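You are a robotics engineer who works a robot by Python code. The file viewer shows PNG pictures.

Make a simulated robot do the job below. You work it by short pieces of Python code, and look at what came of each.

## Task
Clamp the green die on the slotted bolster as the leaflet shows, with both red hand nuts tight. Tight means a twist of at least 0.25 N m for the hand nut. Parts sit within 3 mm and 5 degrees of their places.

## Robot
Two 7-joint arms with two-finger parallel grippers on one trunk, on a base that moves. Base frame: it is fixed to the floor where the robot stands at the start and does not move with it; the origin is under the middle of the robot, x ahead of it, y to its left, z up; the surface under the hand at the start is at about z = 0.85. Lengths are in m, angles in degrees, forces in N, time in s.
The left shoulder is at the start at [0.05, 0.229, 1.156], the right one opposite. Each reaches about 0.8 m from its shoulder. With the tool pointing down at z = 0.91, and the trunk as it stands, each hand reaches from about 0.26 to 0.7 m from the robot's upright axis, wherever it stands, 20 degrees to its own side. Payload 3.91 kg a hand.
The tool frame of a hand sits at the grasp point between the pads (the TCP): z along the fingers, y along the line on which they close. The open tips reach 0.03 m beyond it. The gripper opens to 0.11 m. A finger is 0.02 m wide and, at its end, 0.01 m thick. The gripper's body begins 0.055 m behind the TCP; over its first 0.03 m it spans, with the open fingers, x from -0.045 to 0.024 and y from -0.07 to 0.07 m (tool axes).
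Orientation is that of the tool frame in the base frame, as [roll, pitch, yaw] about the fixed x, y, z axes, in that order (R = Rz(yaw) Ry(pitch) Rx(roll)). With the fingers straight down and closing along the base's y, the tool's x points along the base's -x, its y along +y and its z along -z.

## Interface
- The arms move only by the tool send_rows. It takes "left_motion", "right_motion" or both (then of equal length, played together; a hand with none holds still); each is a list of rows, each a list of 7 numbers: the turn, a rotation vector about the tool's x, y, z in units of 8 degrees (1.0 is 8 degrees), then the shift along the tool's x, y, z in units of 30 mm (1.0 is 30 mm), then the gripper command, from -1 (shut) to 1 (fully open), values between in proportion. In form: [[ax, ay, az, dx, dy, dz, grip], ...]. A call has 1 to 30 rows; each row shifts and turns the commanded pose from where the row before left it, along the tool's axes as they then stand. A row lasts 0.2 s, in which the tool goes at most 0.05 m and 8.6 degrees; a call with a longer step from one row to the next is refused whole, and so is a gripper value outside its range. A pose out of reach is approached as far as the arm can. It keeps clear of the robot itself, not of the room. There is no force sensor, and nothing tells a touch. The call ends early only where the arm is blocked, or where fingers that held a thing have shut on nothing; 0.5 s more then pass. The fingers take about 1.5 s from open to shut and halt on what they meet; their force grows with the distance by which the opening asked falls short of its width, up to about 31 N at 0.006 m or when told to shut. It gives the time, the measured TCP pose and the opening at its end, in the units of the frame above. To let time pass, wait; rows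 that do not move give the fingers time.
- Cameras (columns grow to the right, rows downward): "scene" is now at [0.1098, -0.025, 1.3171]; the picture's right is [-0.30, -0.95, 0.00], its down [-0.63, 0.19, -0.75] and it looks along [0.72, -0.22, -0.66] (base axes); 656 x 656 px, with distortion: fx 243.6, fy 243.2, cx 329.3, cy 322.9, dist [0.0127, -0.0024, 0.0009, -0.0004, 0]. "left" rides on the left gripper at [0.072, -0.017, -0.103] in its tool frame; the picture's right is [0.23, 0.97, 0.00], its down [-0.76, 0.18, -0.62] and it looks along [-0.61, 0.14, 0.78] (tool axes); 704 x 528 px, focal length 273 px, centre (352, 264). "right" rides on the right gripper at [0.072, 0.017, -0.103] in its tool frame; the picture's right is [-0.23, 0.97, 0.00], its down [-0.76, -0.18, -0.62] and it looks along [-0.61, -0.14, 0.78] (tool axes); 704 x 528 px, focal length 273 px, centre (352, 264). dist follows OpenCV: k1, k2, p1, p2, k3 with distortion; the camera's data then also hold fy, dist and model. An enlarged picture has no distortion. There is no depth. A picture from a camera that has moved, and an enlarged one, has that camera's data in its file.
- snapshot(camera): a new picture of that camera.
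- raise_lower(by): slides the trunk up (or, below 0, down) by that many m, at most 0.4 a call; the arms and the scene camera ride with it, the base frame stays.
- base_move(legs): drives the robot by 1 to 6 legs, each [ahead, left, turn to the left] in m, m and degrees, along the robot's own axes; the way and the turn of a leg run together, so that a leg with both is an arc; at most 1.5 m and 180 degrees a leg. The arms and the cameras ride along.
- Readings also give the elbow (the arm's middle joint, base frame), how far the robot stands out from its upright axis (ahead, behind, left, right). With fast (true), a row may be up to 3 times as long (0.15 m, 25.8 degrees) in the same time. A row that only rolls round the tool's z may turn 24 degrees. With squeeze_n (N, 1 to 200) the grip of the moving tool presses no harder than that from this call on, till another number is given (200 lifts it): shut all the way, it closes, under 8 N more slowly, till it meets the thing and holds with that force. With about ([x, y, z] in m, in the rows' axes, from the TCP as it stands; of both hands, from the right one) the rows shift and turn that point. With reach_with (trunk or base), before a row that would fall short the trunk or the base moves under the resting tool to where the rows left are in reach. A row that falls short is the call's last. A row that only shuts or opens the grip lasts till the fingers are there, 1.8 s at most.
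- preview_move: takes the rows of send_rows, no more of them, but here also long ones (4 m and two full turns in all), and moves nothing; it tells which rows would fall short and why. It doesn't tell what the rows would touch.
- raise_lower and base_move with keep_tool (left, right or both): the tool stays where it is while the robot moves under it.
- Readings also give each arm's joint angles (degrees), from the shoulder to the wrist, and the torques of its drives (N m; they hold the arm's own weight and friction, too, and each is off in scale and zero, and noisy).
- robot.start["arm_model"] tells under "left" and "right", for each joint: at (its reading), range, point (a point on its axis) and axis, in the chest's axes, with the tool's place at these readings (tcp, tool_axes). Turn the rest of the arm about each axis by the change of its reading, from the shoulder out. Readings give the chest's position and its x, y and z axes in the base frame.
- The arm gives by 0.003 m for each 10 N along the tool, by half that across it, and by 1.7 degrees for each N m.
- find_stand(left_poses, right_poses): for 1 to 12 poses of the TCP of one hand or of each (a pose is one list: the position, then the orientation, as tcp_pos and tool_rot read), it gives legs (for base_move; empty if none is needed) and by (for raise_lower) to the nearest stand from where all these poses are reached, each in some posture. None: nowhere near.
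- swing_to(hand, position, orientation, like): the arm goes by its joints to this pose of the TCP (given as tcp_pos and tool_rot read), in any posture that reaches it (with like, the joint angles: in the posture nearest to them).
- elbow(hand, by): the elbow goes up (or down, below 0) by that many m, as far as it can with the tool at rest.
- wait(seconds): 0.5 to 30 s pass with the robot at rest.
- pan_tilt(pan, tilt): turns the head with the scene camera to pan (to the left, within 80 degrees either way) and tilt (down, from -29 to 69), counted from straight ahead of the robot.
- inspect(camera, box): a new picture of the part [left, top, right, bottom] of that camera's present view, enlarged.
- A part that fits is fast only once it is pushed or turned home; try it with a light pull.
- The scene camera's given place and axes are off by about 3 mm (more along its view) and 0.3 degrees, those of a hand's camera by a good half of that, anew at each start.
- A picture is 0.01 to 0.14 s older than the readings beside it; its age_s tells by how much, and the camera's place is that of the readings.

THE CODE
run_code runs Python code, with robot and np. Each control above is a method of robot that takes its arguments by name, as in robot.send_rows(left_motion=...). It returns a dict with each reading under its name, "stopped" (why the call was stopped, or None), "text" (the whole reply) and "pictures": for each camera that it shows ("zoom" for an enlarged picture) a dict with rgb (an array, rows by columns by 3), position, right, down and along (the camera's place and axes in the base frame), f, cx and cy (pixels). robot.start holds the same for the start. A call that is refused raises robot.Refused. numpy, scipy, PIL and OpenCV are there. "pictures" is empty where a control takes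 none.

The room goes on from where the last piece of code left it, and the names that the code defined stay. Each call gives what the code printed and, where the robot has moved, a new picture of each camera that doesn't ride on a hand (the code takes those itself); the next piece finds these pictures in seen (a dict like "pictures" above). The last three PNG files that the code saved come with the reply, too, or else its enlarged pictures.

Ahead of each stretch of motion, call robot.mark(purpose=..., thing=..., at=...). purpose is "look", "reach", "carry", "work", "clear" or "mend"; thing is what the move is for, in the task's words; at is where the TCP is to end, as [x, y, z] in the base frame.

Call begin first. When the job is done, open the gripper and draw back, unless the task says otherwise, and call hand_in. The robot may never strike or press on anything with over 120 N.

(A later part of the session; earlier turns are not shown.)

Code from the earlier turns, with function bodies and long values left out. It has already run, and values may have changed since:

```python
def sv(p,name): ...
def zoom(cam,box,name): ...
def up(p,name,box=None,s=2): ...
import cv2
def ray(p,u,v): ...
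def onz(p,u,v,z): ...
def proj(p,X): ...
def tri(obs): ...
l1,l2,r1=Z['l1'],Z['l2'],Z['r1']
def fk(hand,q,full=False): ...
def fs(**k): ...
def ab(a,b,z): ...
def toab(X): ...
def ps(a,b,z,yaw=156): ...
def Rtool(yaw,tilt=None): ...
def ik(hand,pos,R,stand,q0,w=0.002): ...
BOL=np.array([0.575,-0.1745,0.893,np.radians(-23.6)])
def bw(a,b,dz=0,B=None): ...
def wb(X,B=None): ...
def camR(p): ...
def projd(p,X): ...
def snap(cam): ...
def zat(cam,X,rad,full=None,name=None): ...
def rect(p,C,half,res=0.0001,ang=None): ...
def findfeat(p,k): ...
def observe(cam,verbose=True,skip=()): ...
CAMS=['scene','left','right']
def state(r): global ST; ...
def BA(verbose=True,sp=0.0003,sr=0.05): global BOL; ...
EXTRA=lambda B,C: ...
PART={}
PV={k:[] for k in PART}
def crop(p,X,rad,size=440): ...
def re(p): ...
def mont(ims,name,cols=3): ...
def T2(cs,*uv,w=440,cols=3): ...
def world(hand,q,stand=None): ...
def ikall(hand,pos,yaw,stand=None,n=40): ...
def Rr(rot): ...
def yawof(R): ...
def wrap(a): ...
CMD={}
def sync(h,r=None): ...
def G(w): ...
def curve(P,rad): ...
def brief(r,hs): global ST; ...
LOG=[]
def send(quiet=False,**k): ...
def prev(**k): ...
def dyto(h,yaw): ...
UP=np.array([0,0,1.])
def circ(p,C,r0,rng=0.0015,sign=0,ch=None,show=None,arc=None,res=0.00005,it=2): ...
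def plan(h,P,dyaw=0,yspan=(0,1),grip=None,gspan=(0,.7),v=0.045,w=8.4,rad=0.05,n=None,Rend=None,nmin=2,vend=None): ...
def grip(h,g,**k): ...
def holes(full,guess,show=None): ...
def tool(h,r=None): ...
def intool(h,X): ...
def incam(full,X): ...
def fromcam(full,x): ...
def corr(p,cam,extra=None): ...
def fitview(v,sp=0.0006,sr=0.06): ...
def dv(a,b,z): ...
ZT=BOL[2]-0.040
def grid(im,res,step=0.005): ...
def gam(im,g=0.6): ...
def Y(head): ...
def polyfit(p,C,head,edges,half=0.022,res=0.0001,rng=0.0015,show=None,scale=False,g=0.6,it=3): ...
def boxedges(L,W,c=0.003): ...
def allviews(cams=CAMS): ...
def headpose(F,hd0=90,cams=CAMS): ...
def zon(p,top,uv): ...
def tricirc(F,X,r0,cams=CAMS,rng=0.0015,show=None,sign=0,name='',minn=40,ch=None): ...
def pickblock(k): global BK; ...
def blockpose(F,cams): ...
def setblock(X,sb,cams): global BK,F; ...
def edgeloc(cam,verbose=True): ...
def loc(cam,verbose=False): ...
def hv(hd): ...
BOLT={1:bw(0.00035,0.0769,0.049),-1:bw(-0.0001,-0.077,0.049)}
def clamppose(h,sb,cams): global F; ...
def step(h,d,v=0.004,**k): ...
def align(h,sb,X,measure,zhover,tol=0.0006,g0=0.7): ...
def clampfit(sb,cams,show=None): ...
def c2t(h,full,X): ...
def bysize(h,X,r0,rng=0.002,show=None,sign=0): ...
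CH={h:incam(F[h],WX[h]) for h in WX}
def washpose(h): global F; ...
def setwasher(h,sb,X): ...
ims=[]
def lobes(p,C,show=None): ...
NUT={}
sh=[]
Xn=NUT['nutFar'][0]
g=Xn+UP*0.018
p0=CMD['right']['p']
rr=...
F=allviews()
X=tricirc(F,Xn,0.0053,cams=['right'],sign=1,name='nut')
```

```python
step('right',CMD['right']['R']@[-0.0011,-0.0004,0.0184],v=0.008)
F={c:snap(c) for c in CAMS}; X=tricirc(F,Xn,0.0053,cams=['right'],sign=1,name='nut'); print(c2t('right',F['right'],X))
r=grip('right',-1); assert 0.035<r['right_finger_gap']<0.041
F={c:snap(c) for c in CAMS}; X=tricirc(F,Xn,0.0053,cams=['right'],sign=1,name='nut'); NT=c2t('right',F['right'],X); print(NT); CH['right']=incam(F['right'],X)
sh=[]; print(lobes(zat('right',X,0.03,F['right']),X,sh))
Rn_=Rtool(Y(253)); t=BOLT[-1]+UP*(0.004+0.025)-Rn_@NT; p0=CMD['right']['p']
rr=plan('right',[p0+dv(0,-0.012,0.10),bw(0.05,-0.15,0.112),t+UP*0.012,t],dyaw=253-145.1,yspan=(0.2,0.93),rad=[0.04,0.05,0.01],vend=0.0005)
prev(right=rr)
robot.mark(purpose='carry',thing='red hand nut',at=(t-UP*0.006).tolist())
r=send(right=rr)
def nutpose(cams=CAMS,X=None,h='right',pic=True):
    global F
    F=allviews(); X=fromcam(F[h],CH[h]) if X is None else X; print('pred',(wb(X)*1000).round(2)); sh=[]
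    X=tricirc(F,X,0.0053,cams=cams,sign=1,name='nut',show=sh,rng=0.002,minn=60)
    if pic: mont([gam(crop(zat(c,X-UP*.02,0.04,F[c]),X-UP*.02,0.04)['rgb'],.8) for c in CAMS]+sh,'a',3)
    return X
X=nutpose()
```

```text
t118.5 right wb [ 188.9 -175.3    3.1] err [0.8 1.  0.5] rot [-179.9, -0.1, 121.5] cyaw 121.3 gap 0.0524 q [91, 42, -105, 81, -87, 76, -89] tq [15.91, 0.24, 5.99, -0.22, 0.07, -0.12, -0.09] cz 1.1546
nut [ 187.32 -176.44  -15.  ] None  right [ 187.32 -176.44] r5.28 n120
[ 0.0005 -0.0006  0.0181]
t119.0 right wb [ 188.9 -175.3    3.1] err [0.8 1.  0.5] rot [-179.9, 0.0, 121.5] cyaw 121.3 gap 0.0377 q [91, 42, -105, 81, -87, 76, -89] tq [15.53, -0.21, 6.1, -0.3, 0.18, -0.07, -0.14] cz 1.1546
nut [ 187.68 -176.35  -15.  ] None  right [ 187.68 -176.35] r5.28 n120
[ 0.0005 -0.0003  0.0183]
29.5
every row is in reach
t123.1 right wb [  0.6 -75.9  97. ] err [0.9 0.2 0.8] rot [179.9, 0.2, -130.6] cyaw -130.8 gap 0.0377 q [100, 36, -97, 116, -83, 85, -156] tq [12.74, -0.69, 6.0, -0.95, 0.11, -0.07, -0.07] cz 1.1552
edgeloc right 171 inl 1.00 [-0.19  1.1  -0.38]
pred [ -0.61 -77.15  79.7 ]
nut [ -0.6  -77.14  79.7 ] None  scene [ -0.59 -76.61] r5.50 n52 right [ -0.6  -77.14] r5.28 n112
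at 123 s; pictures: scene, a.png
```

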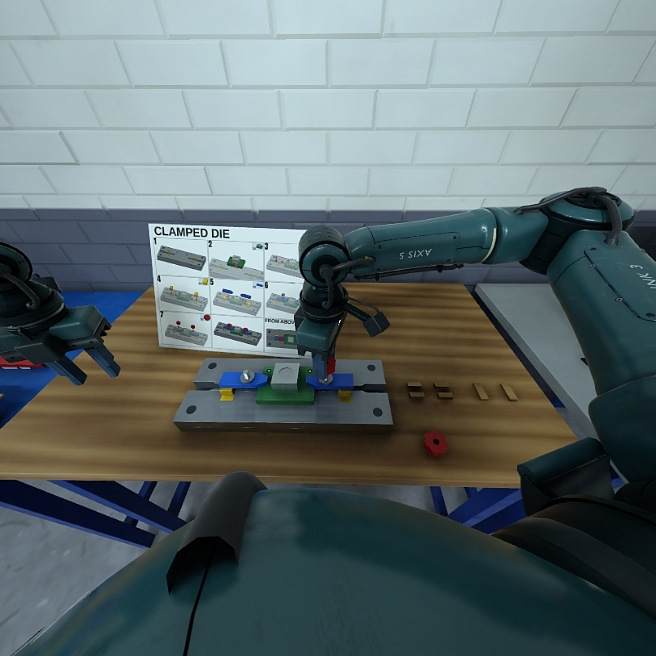

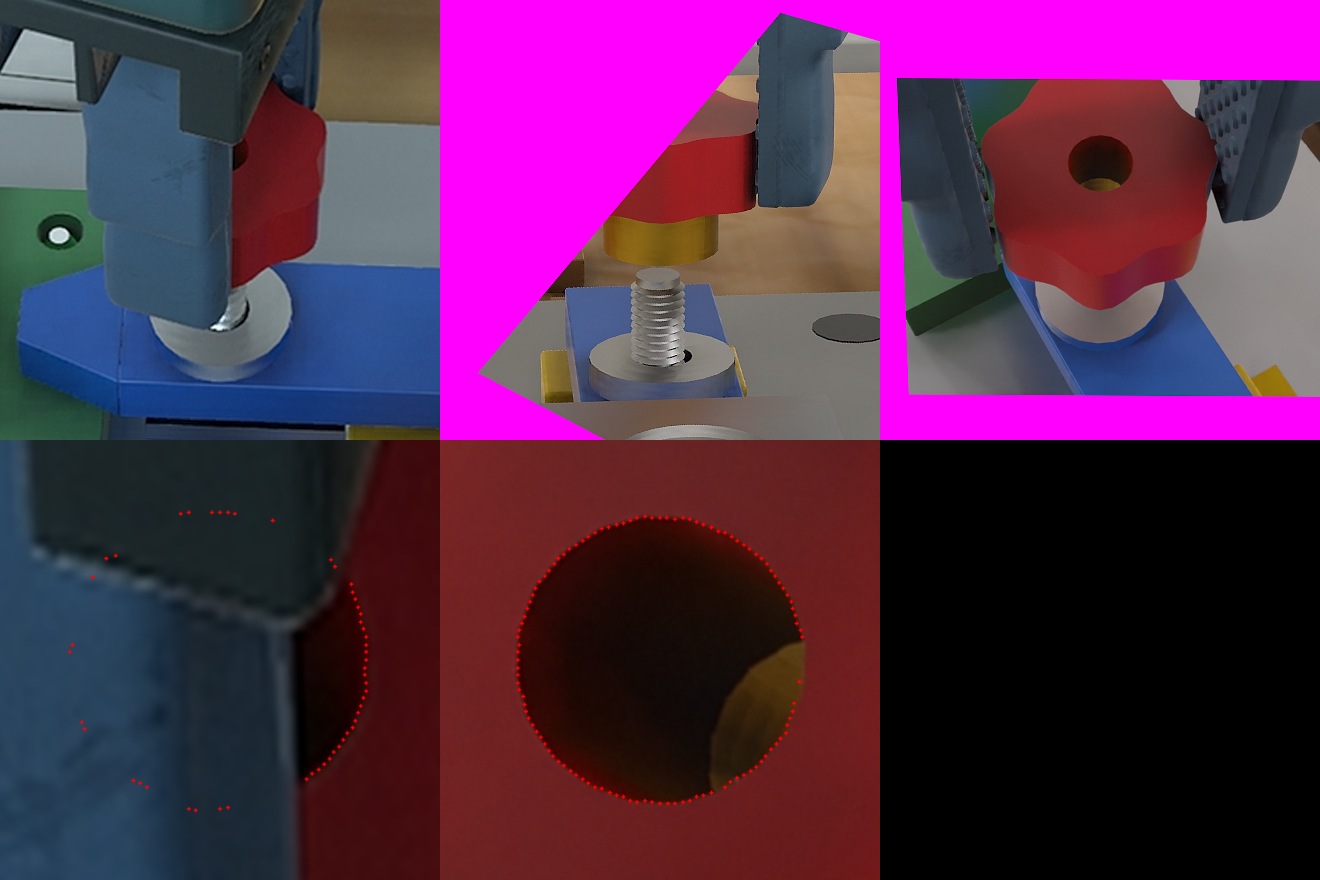

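```python
X=bysize('right',X,0.00531,rng=0.001,sign=1); CH['right']=incam(F['right'],X); NT=c2t('right',F['right'],X)
e=wb(X)-wb(BOLT[-1]); p0=CMD['right']['p']; d=dv(-e[0]*.8,-e[1]*.8,0)
r=send(right=plan('right',[p0+d-UP*0.002,p0+d+UP*(0.071-wb(X)[2])],v=0.003,rad=0.0005))
X=nutpose(['right'])
```

```text
right on plane [ -0.6  -77.14  79.7 ] r 5.28 n110 by size [ -0.39 -76.77  79.  ] in tool [ 0.06 -0.18 18.98]
t124.1 right wb [ -0.8 -76.1  88.4] err [-0.6  0.9  0.2] rot [179.9, 0.2, -130.6] cyaw -130.8 gap 0.0377 q [99, 36, -98, 116, -84, 85, -156] tq [12.66, -0.86, 5.94, -0.67, 0.09, -0.11, -0.12] cz 1.1552
edgeloc right 172 inl 0.99 [0.1  0.17 0.81]
pred [  0.08 -76.68  71.15]
nut [  0.07 -76.68  71.15] None  right [  0.07 -76.68] r5.31 n118
at 124 s; pictures: scene, a.png
```

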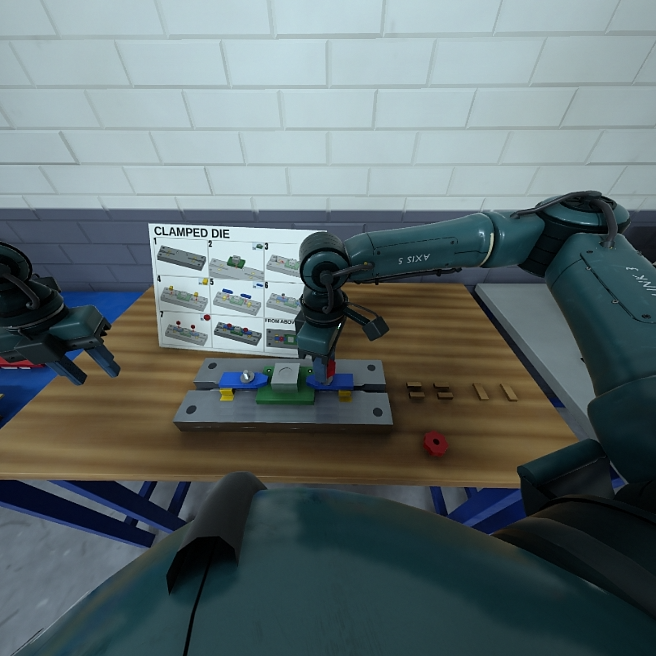

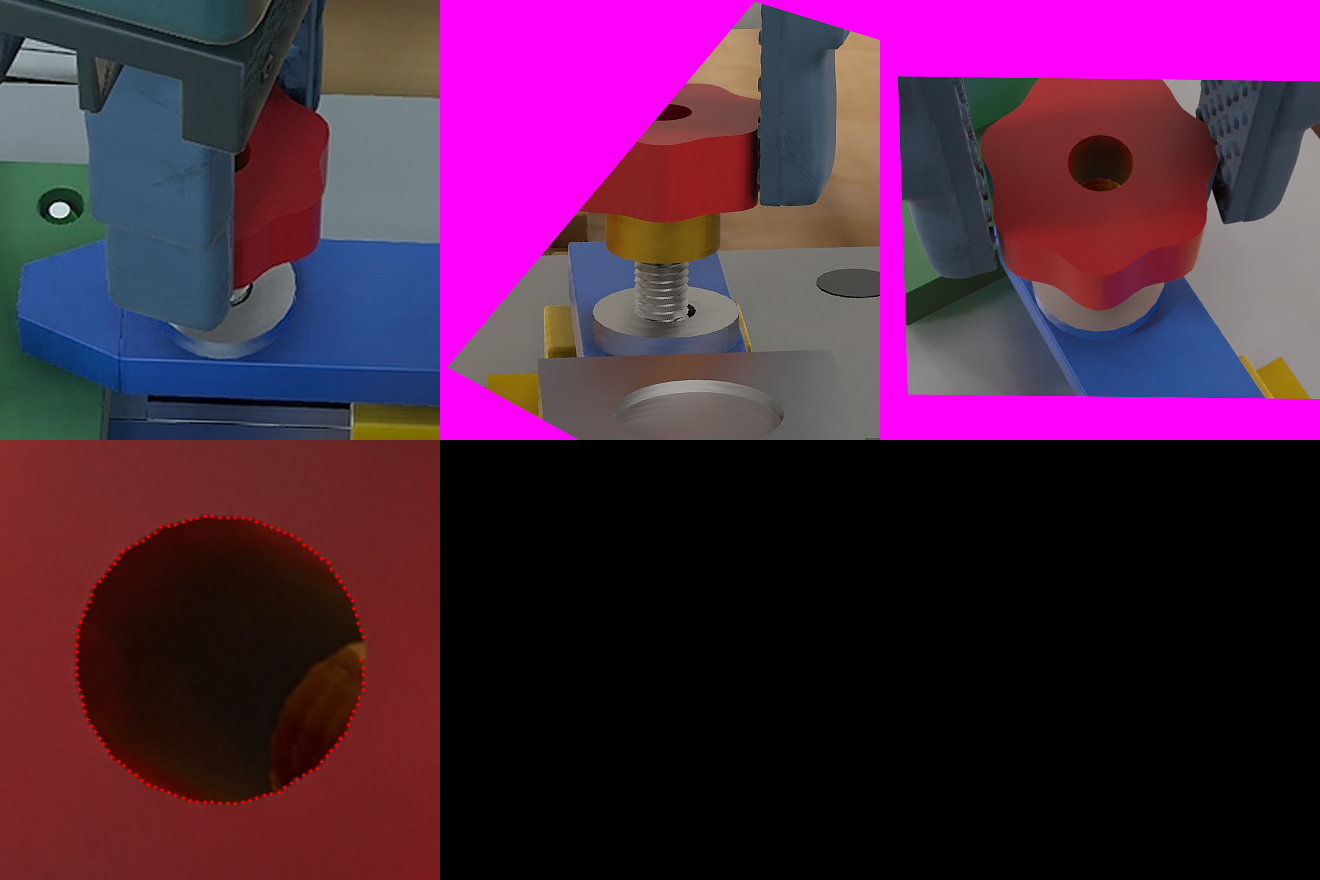

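```python
for i in range(3):
    z0=wb(X)[2]; step('right',dv(0,-0.0001,-0.004),v=0.003); X=nutpose(['right'])
    if z0-wb(X)[2]<0.003: break
```

```text
t124.7 right wb [ -0.7 -76.5  85. ] err [-0.7  0.6  0.8] rot [179.8, 0.2, -130.6] cyaw -130.8 gap 0.0377 q [98, 36, -98, 116, -85, 84, -156] tq [13.01, -0.43, 6.0, -0.22, 0.11, -0.07, -0.1] cz 1.1552
edgeloc right 173 inl 0.98 [ 0.67 -0.05 -1.36]
pred [ -0.01 -76.61  67.24]
nut [ -0.01 -76.61  67.24] None  right [ -0.01 -76.61] r5.31 n120
t125.4 right wb [ -0.7 -78.3  80.7] err [-1.3 -1.   0.5] rot [179.9, 0.2, -130.6] cyaw -130.8 gap 0.0377 q [98, 36, -98, 116, -86, 84, -156] tq [12.52, -0.51, 5.97, -0.4, 0.05, -0.12, -0.1] cz 1.1551
edgeloc right 172 inl 0.98 [ 0.54  0.23 -0.47]
pred [ -0.2  -77.57  62.97]
nut [ -0.21 -77.58  62.97] None  right [ -0.21 -77.58] r5.31 n120
t126.2 right wb [ -0.9 -78.   80.6] err [-1.4 -0.5  4.4] rot [-179.9, 0.1, -130.7] cyaw -130.8 gap 0.0377 q [98, 36, -98, 116, -86, 84, -155] tq [10.53, -1.05, 3.47, -0.36, -0.09, -0.27, -0.07] cz 1.1566
edgeloc right 178 inl 0.97 [0.29 0.6  0.6 ]
pred [ -0.28 -77.26  62.86]
nut [ -0.29 -77.28  62.86] None  right [ -0.29 -77.28] r5.31 n120
at 126 s; pictures: scene, a.png
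```

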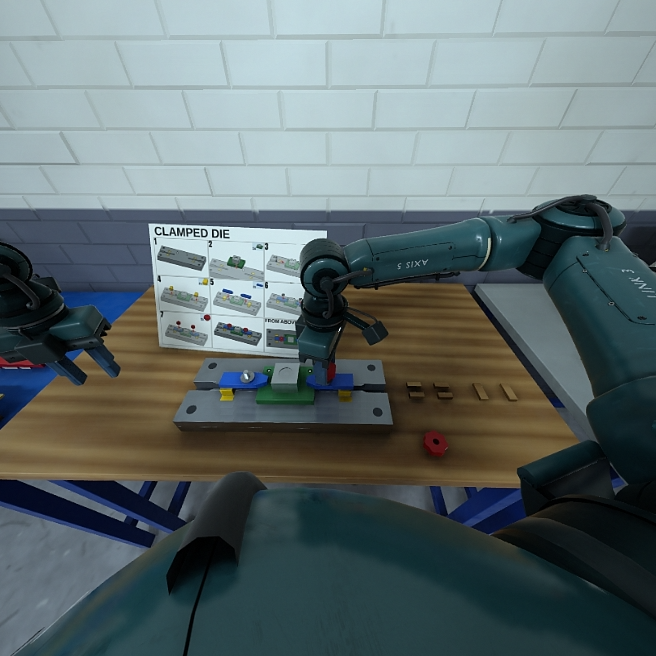

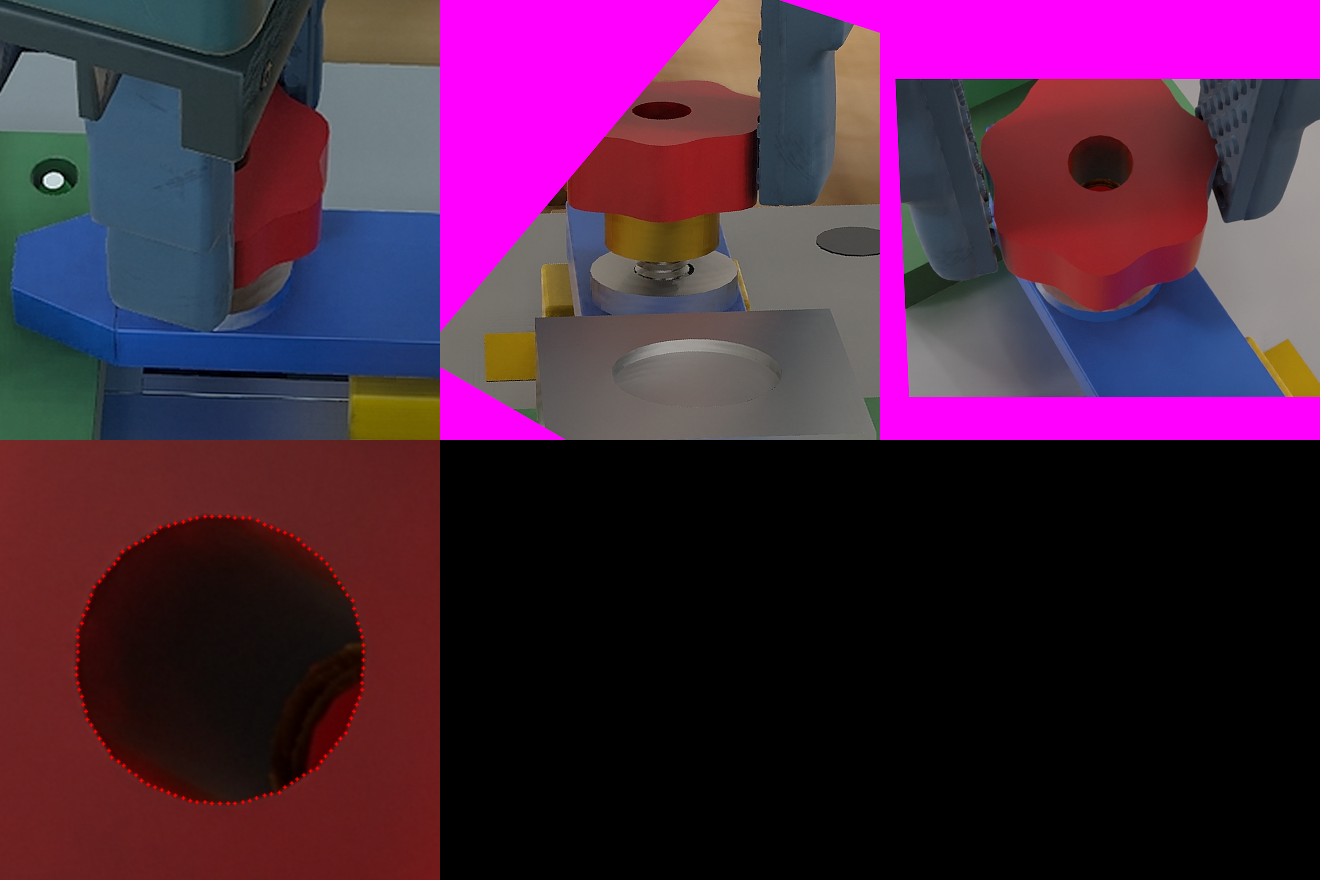

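```python
def roll(deg,w=22.1,g=None):
    n=int(np.ceil(abs(deg)/w)); g=CMD['right']['g'] if g is None else g
    return [[0,0,float(deg/n/8),0,0,0,float(g)]]*n
robot.mark(purpose='work',thing='red hand nut',at=(BOLT[-1]+UP*0.027).tolist())
r=send(right=[[0,0,0.5,0,0,-0.0015/0.03,-1]]+roll(150.3))
X=nutpose(['right','scene'],pic=False); print('lobe',lobes(zat('right',X,0.03,F['right']),X))
if abs(r['right_joint torques'][6]+0.1)<0.2:
    r=send(right=roll(154.3)); X=nutpose(['right','scene']); print('lobe',lobes(zat('right',X,0.03,F['right']),X))
clampfit(-1,['scene'])
```

```text
t128.2 right wb [  0.5 -77.3  81.4] err [ 0.2 -0.4  3.7] rot [179.9, 0.3, 75.2] cyaw 74.9 gap 0.0377 q [103, 35, -103, 116, -83, 81, -2] tq [11.84, -0.27, 5.1, -0.4, -0.08, -0.43, -0.06] cz 1.1548
edgeloc right 25 inl 0.68 [-2.34 -1.05 -1.54]
pred [ -3.5  -77.71  60.99]
nut [ -3.49 -77.71  60.99] None  right [ -3.49 -77.71] r5.32 n120 scene [ -4.09 -76.61] r5.30 n34
lobe 34.5
t130.0 right wb [ -1.3 -76.5  79.6] err [-1.1  1.   1.9] rot [-179.8, -0.1, -79.0] cyaw -79.4 gap 0.0377 q [108, 34, -110, 116, -80, 75, 152] tq [12.5, -0.77, 5.21, -0.85, 0.21, -0.13, -0.04] cz 1.1547
edgeloc right 187 inl 0.91 [ 0.59  0.47 -0.5 ]
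pred [ -0.1  -76.71  61.72]
nut [  0.01 -76.86  62.06] [0.0001, 0.0001]  right [ -0.01 -76.94] r5.29 n120 scene [  0.06 -76.8 ] r5.30 n73
lobe 35.0
clamp -1 scene [ -0.26 -76.56  27.7 ] 89.96 0.59
at 130 s; pictures: scene, a.png
```

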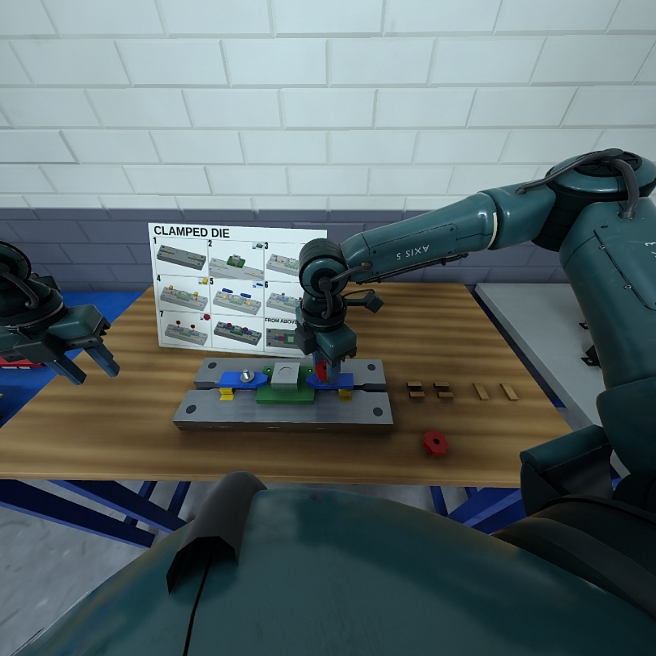

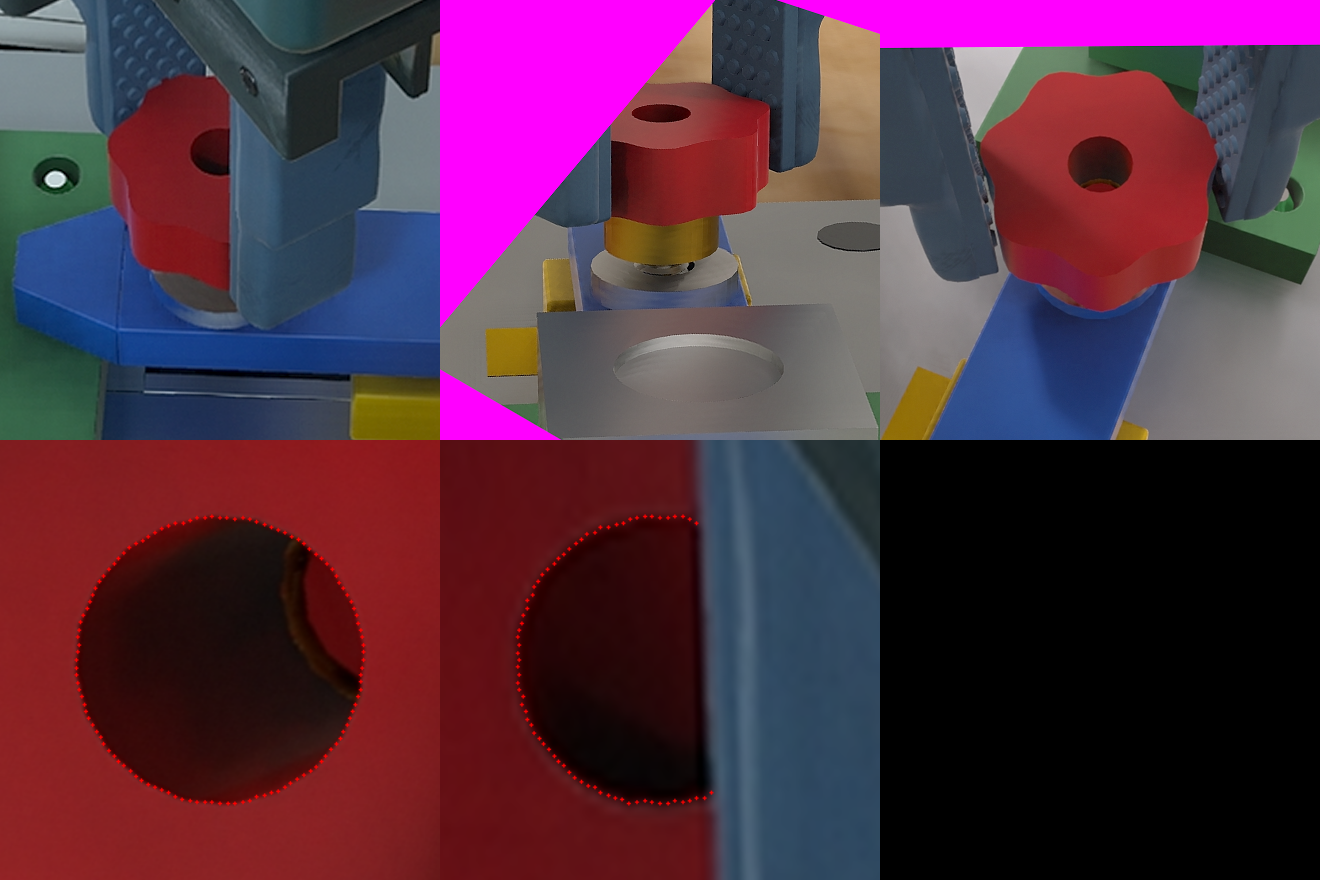

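```python
def tq7(n=12):
    v=[]
    for i in range(n):
        r=robot.snapshot(camera='scene')
        if 'right_joint torques' not in r: return ST['right_joint torques'][6]
        v.append(r['right_joint torques'][6])
    return float(np.mean(v))
print(list(robot.snapshot(camera='scene').keys()))
def rewind(deg=308.6):
    send(right=[[0,0,0,0,0,0,G(0.051)]]+roll(-deg,23.9,G(0.051))+[[0,0,0,0,0,0,G(0.051)]]+[[0,0,0,0,0,0,-1]])
def stroke(deg=308.6,dz=0.0012):
    return send(right=[[0,0,1.0,0,0,dz/0.03,-1]]+roll(deg-8,23.2))
for i in range(2):
    rewind(); Fr=snap('right'); Xr=fromcam(Fr,CH['right']); F['right']=Fr; Xr=bysize('right',Xr,0.00531,rng=0.002,sign=1); CH['right']=incam(Fr,Xr)
    r=stroke(); X=nutpose(['right','scene']); clampfit(-1,['scene'])
    if abs(r['right_joint torques'][6]+0.08)>0.15 or wb(X)[2]<0.0595: break
```

```text
['stopped', 'text', 'taken', 'pictures']
t134.3 right wb [  0.9 -77.9  77.7] err [ 0.3 -1.1 -0. ] rot [-179.8, 0.3, -130.4] cyaw -130.8 gap 0.0365 q [98, 36, -98, 116, -86, 84, -156] tq [12.98, -0.35, 5.96, -0.56, 0.16, -0.02, -0.11] cz 1.1548
right on plane [  1.24 -75.91  60.86] r 5.37 n120 by size [  0.78 -76.71  62.33] in tool [-0.52 -0.22 17.74]
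t137.6 right wb [ -0.8 -77.7  76.1] err [-1.2 -0.3 -0.4] rot [-179.9, 0.2, -79.6] cyaw -79.4 gap 0.0365 q [107, 34, -109, 116, -81, 75, 152] tq [12.5, -1.03, 6.1, -1.19, 0.21, 0.06, -0.1] cz 1.1552
edgeloc right 190 inl 0.79 [ 0.6   0.25 -0.59]
pred [  0.46 -75.81  60.21]
nut [  0.58 -76.1   60.69] [0.0, 0.0]  right [  0.57 -76.11] r5.29 n120 scene [  0.59 -76.08] r5.27 n78
clamp -1 scene [ -0.22 -76.53  27.7 ] 89.96 0.61
t141.8 right wb [  1.3 -77.4  77.2] err [ 0.9 -0.8  0.7] rot [-179.9, 0.1, -130.4] cyaw -130.8 gap 0.0377 q [97, 36, -98, 116, -87, 84, -155] tq [12.91, -0.09, 5.98, -0.46, 0.16, -0.02, -0.1] cz 1.1575
right on plane [ -0.3  -77.41  60.83] r 5.31 n119 by size [ -0.31 -77.43  60.87] in tool [-0.47 -0.06 17.53]
t145.1 right wb [ -1.3 -77.7  75.3] err [-1.6 -0.1 -0. ] rot [180.0, 0.1, -79.4] cyaw -79.4 gap 0.0377 q [106, 34, -108, 116, -82, 76, 152] tq [13.61, -1.01, 5.65, -0.88, 0.14, 0.0, -0.05] cz 1.1562
drop scene ('mark', -1, -1) 0.21
edgeloc right 178 inl 0.92 [ 1.56 -0.27  0.77]
pred [ -0.1  -76.78  58.98]
nut [  0.01 -77.03  59.47] [0.0, 0.0]  right [ -0.   -77.07] r5.30 n120 scene [  0.04 -76.99] r5.29 n80
clamp -1 scene [ -0.21 -76.51  27.7 ] 89.99 0.59
at 145 s; pictures: scene, a.png
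```

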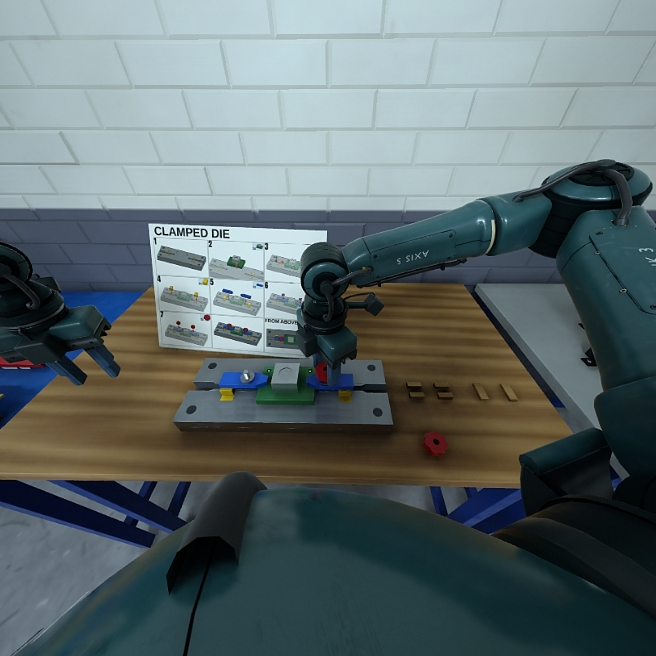

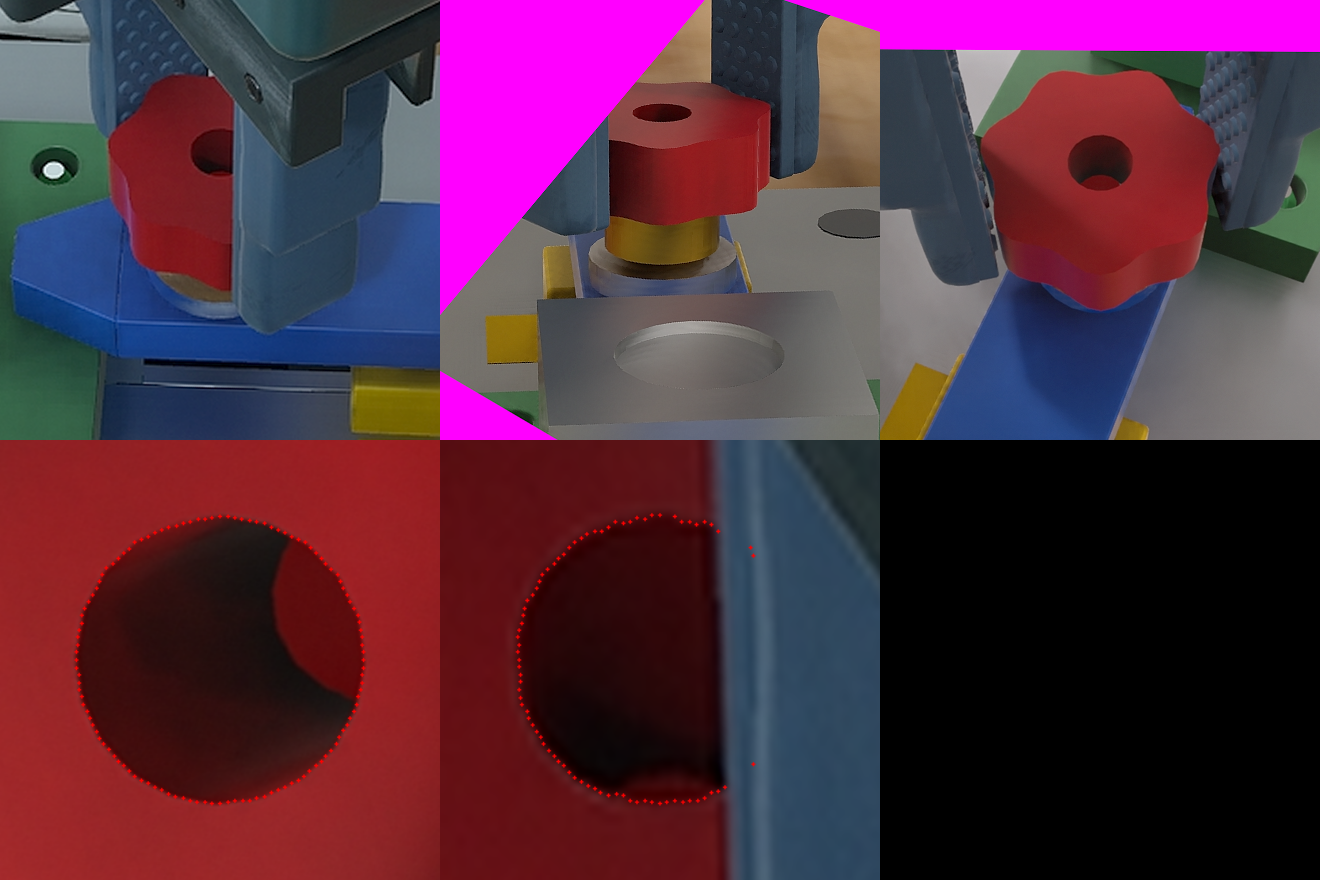

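```python
def regrip(deg=308.6):
    rewind(deg); Fr=snap('right'); Xr=fromcam(Fr,CH['right']); F['right']=Fr; Xr=bysize('right',Xr,0.00531,rng=0.002,sign=1); CH['right']=incam(Fr,Xr)
T0=np.mean([l['right_joint torques'][6] for l in LOG[:60]]); print('zero',T0,np.std([l['right_joint torques'][6] for l in LOG[:60]]))
def tw(): return ST['right_joint torques'][6]-T0
def lag(): return wrap(ST['right_tool_rot'][2]-yawof(CMD['right']['R']))
def side(sb,name='b'):
    Xs=BOLT[sb]-UP*0.012; mont([gam(crop(zat('left',Xs,0.03,F['left']),Xs,0.025,700)['rgb'],.8)],name)
regrip(); r=stroke(216,0.0012); done=216; print(tw(),lag())
while done<308 and abs(tw())<0.13:
    r=send(right=roll(46.3,23.2)); done+=46.3; print(done,tw(),lag())
X=nutpose(['right','scene']); clampfit(-1,['scene']); side(-1)
```

```text
zero -0.11933333333333335 0.030814859330452176
t149.4 right wb [ -1.4 -77.7  75.6] err [-1.7 -0.   0.3] rot [179.8, 0.0, -130.6] cyaw -130.8 gap 0.0365 q [98, 36, -99, 116, -86, 84, -156] tq [13.05, -0.01, 5.9, -0.3, 0.16, -0.03, -0.12] cz 1.1536
right on plane [ -0.59 -77.04  58.93] r 5.30 n120 by size [ -0.52 -76.92  58.71] in tool [-1.05  0.35 17.56]
t152.0 right wb [ -0.9 -77.8  74.8] err [-1.3 -0.3  0.7] rot [179.8, -0.1, 13.2] cyaw 13.2 gap 0.0365 q [103, 35, -105, 116, -84, 79, 60] tq [13.11, -0.87, 6.32, -1.02, 0.05, -0.23, -0.13] cz 1.1561
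-0.010666666666666658 0.0030376645527780965
t152.8 right wb [  0.1 -77.4  75.6] err [-0.2 -0.4  1.5] rot [179.9, 0.0, -33.0] cyaw -33.1 gap 0.0365 q [105, 35, -106, 116, -82, 78, 106] tq [13.27, -0.89, 5.63, -1.02, 0.08, -0.03, -0.05] cz 1.1555
262.3 0.06933333333333334 0.10303766455280083
t153.6 right wb [  0.  -77.5  75.4] err [-0.3 -0.4  1.3] rot [179.8, 0.1, -79.3] cyaw -79.4 gap 0.0365 q [106, 34, -108, 116, -82, 76, 152] tq [13.45, -0.45, 5.83, -1.02, 0.2, 0.01, -0.05] cz 1.1559
308.6 0.06933333333333334 0.10303766455280083
edgeloc right 188 inl 0.90 [-0.16 -1.23 -1.13]
pred [ -0.23 -76.87  57.93]
nut [ -0.16 -77.08  58.25] [0.0, 0.0]  right [ -0.15 -77.06] r5.30 n120 scene [ -0.17 -77.09] r5.31 n76
clamp -1 scene [ -0.28 -76.58  27.7 ] 89.97 0.57
at 154 s; pictures: scene, a.png, b.png
```

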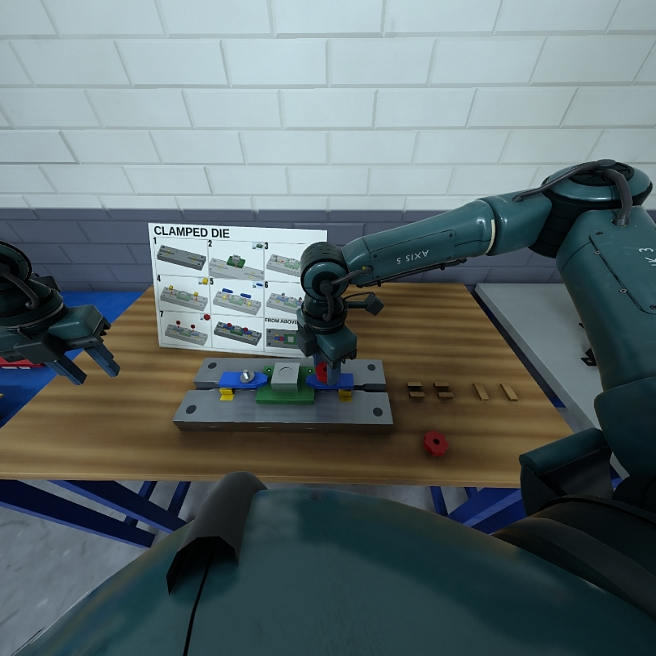

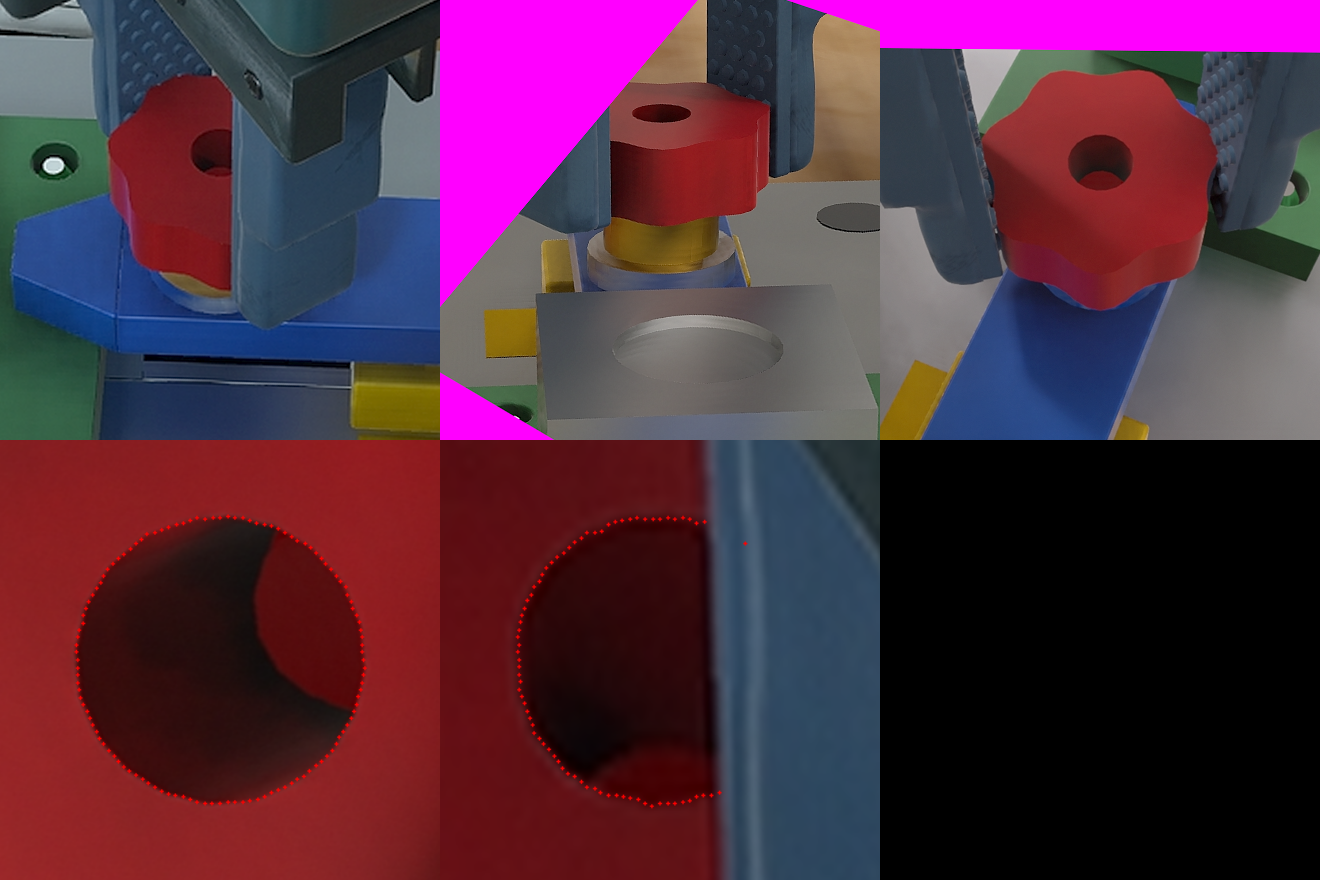

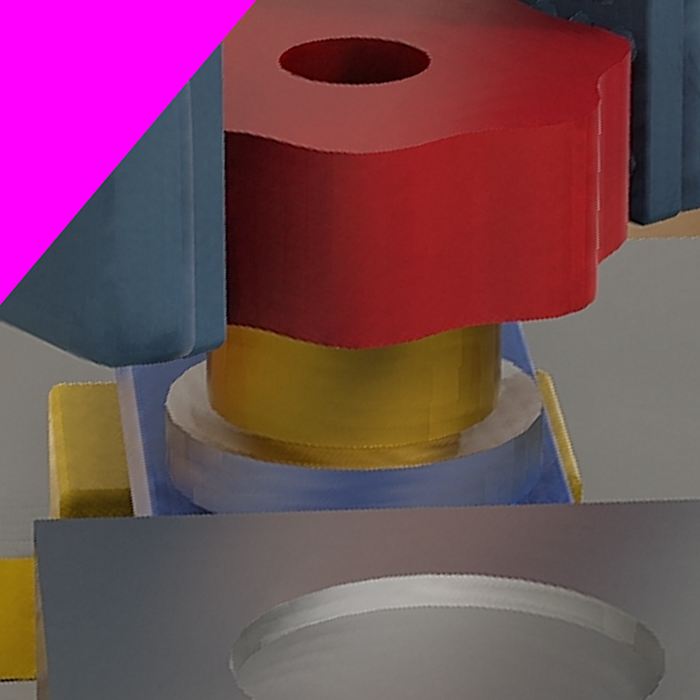

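```python
regrip(); r=stroke(54,0.0002); done=54; print(done,tw(),lag())
while done<290 and abs(tw())<0.17:
    r=send(right=roll(23.9,24)); done+=23.9; print(done,tw(),lag())
X=nutpose(['right','scene']); clampfit(-1,['scene']); side(-1)
print('lobe vs tool',(lobes(zat('right',X,0.03,F['right']),X)-(ST['right_tool_rot'][2]-Y(0)))%(360/7), (29.4-145.1)%(360/7))
```

```text
t157.9 right wb [ -1.3 -77.2  76.8] err [-1.4  0.4  2.7] rot [-179.9, -0.2, -130.4] cyaw -130.8 gap 0.0377 q [97, 36, -98, 116, -86, 84, -155] tq [13.32, -0.67, 5.96, -0.46, 0.15, 0.0, -0.11] cz 1.1558
right on plane [ -0.1  -77.21  59.03] r 5.28 n120 by size [  0.08 -76.9   58.44] in tool [-0.86 -0.5  18.27]
t159.0 right wb [ -1.  -76.8  76.6] err [-1.   0.6  2.7] rot [179.8, -0.2, 175.4] cyaw 175.2 gap 0.0377 q [99, 36, -100, 116, -85, 82, -102] tq [12.22, -0.09, 5.34, -1.14, -0.38, -0.04, -0.06] cz 1.1522
54 0.05933333333333335 0.20303766455270988
t159.5 right wb [ -1.2 -76.6  76.5] err [-1.1  0.9  2.6] rot [179.8, -0.1, 151.7] cyaw 151.3 gap 0.0377 q [99, 36, -100, 116, -85, 82, -78] tq [12.14, 0.49, 5.5, -1.4, -0.28, 0.04, -0.07] cz 1.1522
77.9 0.04933333333333334 0.4030376645526985
t160.2 right wb [ -1.1 -77.   76.4] err [-1.1  0.5  2.5] rot [180.0, -0.1, 127.5] cyaw 127.4 gap 0.0377 q [99, 36, -101, 116, -86, 82, -54] tq [13.31, -0.73, 5.72, -0.93, 0.26, 0.05, -0.06] cz 1.1572
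101.80000000000001 0.05933333333333335 0.10303766455274399
t160.8 right wb [ -0.4 -77.8  74.6] err [-0.8 -0.5  0.7] rot [180.0, 0.0, 103.8] cyaw 103.5 gap 0.0377 q [99, 36, -101, 116, -86, 82, -30] tq [12.89, -0.37, 5.91, -0.47, 0.18, -0.02, -0.07] cz 1.1571
125.70000000000002 0.04933333333333334 0.3030376645527326
t161.4 right wb [ -0.3 -77.8  74.6] err [-0.7 -0.6  0.7] rot [179.8, 0.0, 79.8] cyaw 79.6 gap 0.0377 q [101, 35, -103, 116, -85, 80, -6] tq [12.64, -0.94, 5.95, -0.63, 0.14, -0.08, -0.09] cz 1.1544
149.60000000000002 0.02933333333333335 0.20303766455276673
t162.0 right wb [ -0.2 -77.9  74.6] err [-0.7 -0.7  0.7] rot [179.8, 0.0, 56.0] cyaw 55.7 gap 0.0377 q [101, 35, -103, 116, -85, 80, 18] tq [13.45, -0.34, 5.93, -0.34, 0.19, -0.18, -0.05] cz 1.1544
173.50000000000003 0.06933333333333334 0.30303766455276104
t162.5 right wb [  0.1 -78.   74.5] err [-0.5 -0.9  0.6] rot [179.7, -0.2, 32.1] cyaw 31.8 gap 0.0377 q [103, 35, -105, 116, -84, 79, 42] tq [12.48, -0.38, 6.2, -0.93, 0.28, -0.25, -0.01] cz 1.1529
197.40000000000003 0.10933333333333335 0.3030376645527326
t163.1 right wb [  0.6 -77.2  75.3] err [ 0.3 -0.4  1.4] rot [179.7, -0.1, 8.4] cyaw 7.9 gap 0.0377 q [104, 35, -105, 116, -83, 79, 65] tq [13.09, -0.47, 5.99, -1.04, 0.25, -0.21, 0.02] cz 1.153
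221.30000000000004 0.13933333333333334 0.5030376645527213
t163.8 right wb [  0.7 -77.4  75.3] err [ 0.3 -0.6  1.4] rot [179.7, -0.2, -15.7] cyaw -16.0 gap 0.0377 q [104, 35, -105, 116, -83, 79, 89] tq [12.62, -0.72, 5.61, -0.95, 0.14, -0.66, 0.16] cz 1.153
245.20000000000005 0.2793333333333333 0.3030376645527326
pred [ -0.09 -77.6   57.55]
nut [ -0.02 -77.61  57.69] [0.0, 0.0]  right [ -0.02 -77.62] r5.29 n120 scene [ -0.02 -77.6 ] r5.30 n120
clamp -1 scene [ -0.36 -76.59  27.7 ] 89.94 0.58
lobe vs tool 38.396962335447256 38.5857142857143
at 164 s; pictures: scene, a.png, b.png
```

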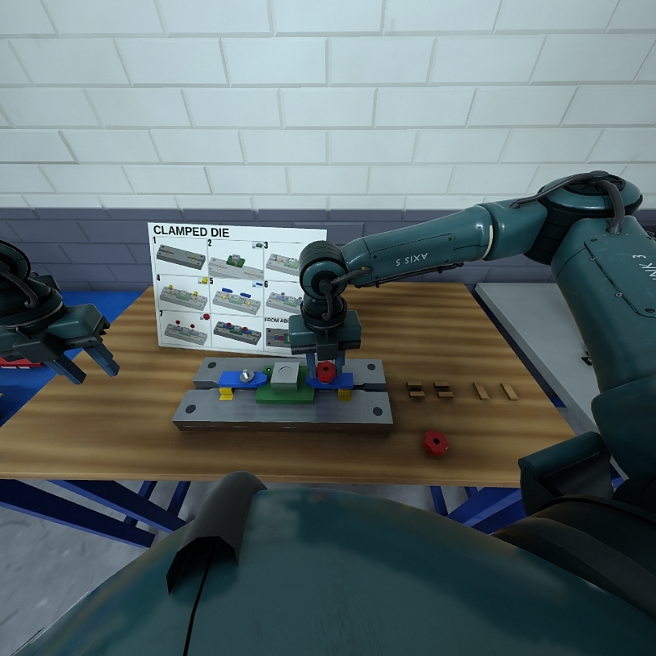

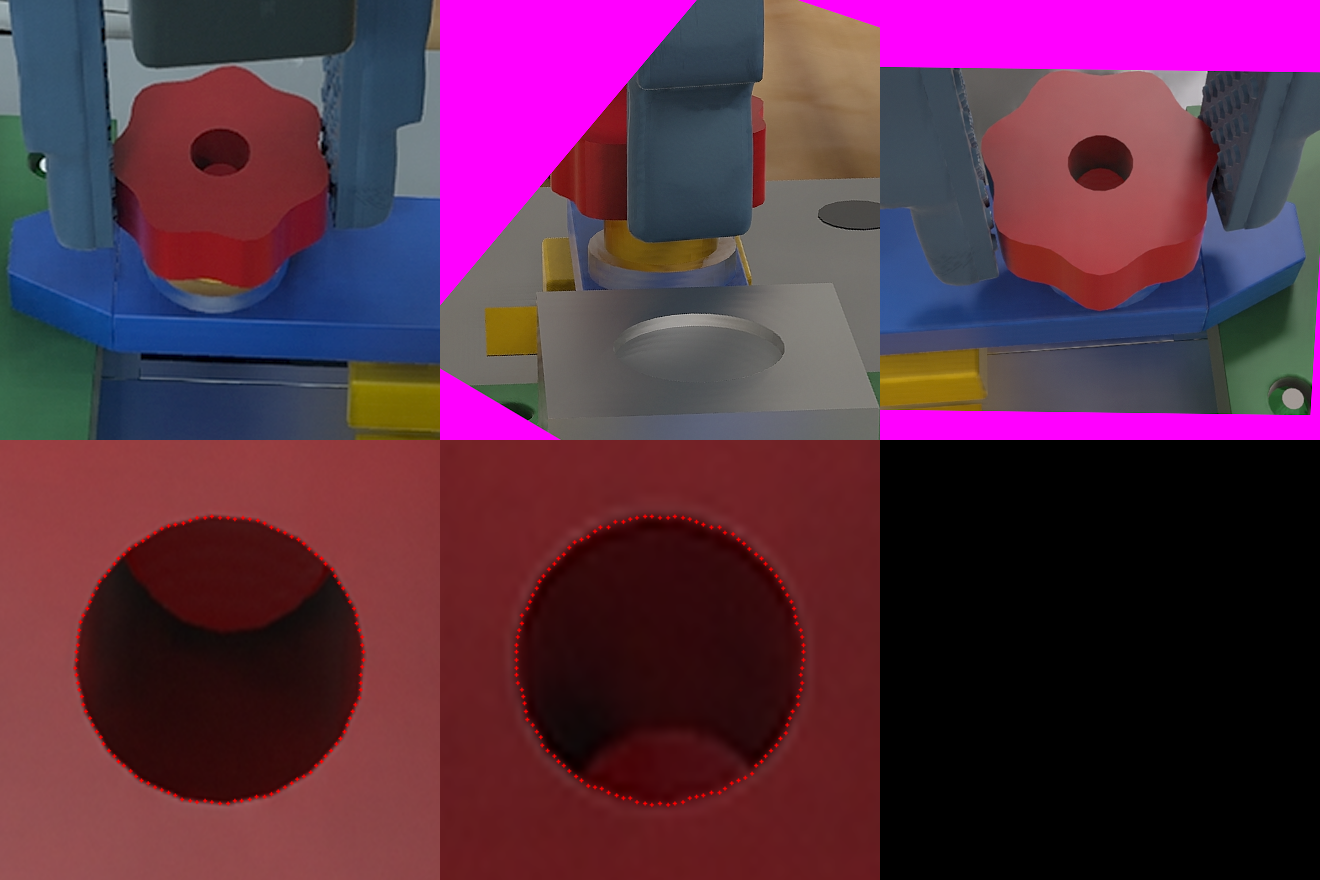

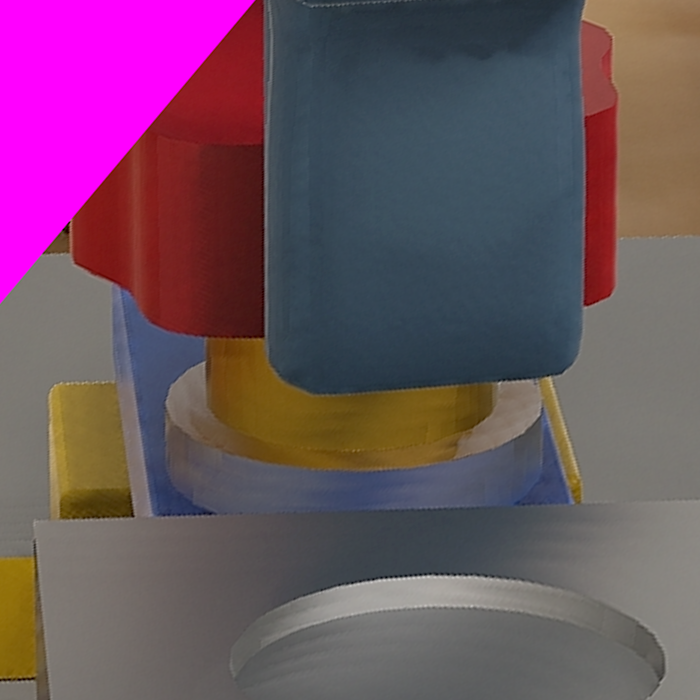

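```python
while done<310 and tw()<0.5:
    d=min(18,318-done); r=send(right=roll(d,9.1)); done+=d; print(done,tw(),lag())
X=nutpose(['right','scene']); clampfit(-1,['scene'])
print('lobe vs tool',(lobes(zat('right',X,0.03,F['right']),X)-(ST['right_tool_rot'][2]-Y(0)))%(360/7),'abs',lobes(zat('right',X,0.03,F['right']),X))
```

```text
t164.5 right wb [  0.7 -77.6  75.2] err [ 0.2 -0.8  1.3] rot [179.8, -0.1, -33.5] cyaw -34.0 gap 0.0377 q [104, 35, -106, 116, -83, 78, 107] tq [12.39, -1.0, 5.75, -0.23, 0.53, -0.75, 0.23] cz 1.1548
263.20000000000005 0.3493333333333334 0.5030376645527213
t165.2 right wb [  0.6 -77.8  75.2] err [ 0.1 -0.9  1.3] rot [179.8, -0.1, -51.4] cyaw -52.0 gap 0.0377 q [105, 34, -106, 116, -83, 78, 125] tq [13.09, -1.54, 6.18, -0.89, 0.63, -0.38, 0.29] cz 1.1547
281.20000000000005 0.4093333333333333 0.603037664552744
t165.9 right wb [  0.8 -78.4  74.4] err [ 0.  -1.5  0.5] rot [179.7, -0.1, -69.0] cyaw -70.0 gap 0.0377 q [106, 34, -108, 116, -82, 76, 142] tq [13.39, -0.55, 6.34, -1.1, 0.34, -0.66, 0.37] cz 1.1544
299.20000000000005 0.48933333333333334 1.0030376645527497
t166.8 right wb [  0.4 -78.   74.4] err [-0.2 -1.   0.5] rot [179.8, -0.3, -87.0] cyaw -88.0 gap 0.0377 q [107, 34, -109, 116, -81, 76, 160] tq [13.56, -1.03, 6.12, -1.63, 0.24, -0.51, 0.42] cz 1.1545
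317.20000000000005 0.5393333333333333 1.003037664552778
edgeloc right 167 inl 1.00 [ 0.73 -0.22  0.78]
pred [ -0.29 -77.15  57.42]
nut [ -0.07 -77.54  57.42] None  right [ -0.07 -77.54] r5.29 n120 scene [  0.22 -77.6 ] r5.35 n48
clamp -1 scene [ -0.26 -76.52  27.7 ] 89.97 0.59
lobe vs tool 40.76839090687584 abs 29.0
at 167 s; pictures: scene, a.png
```

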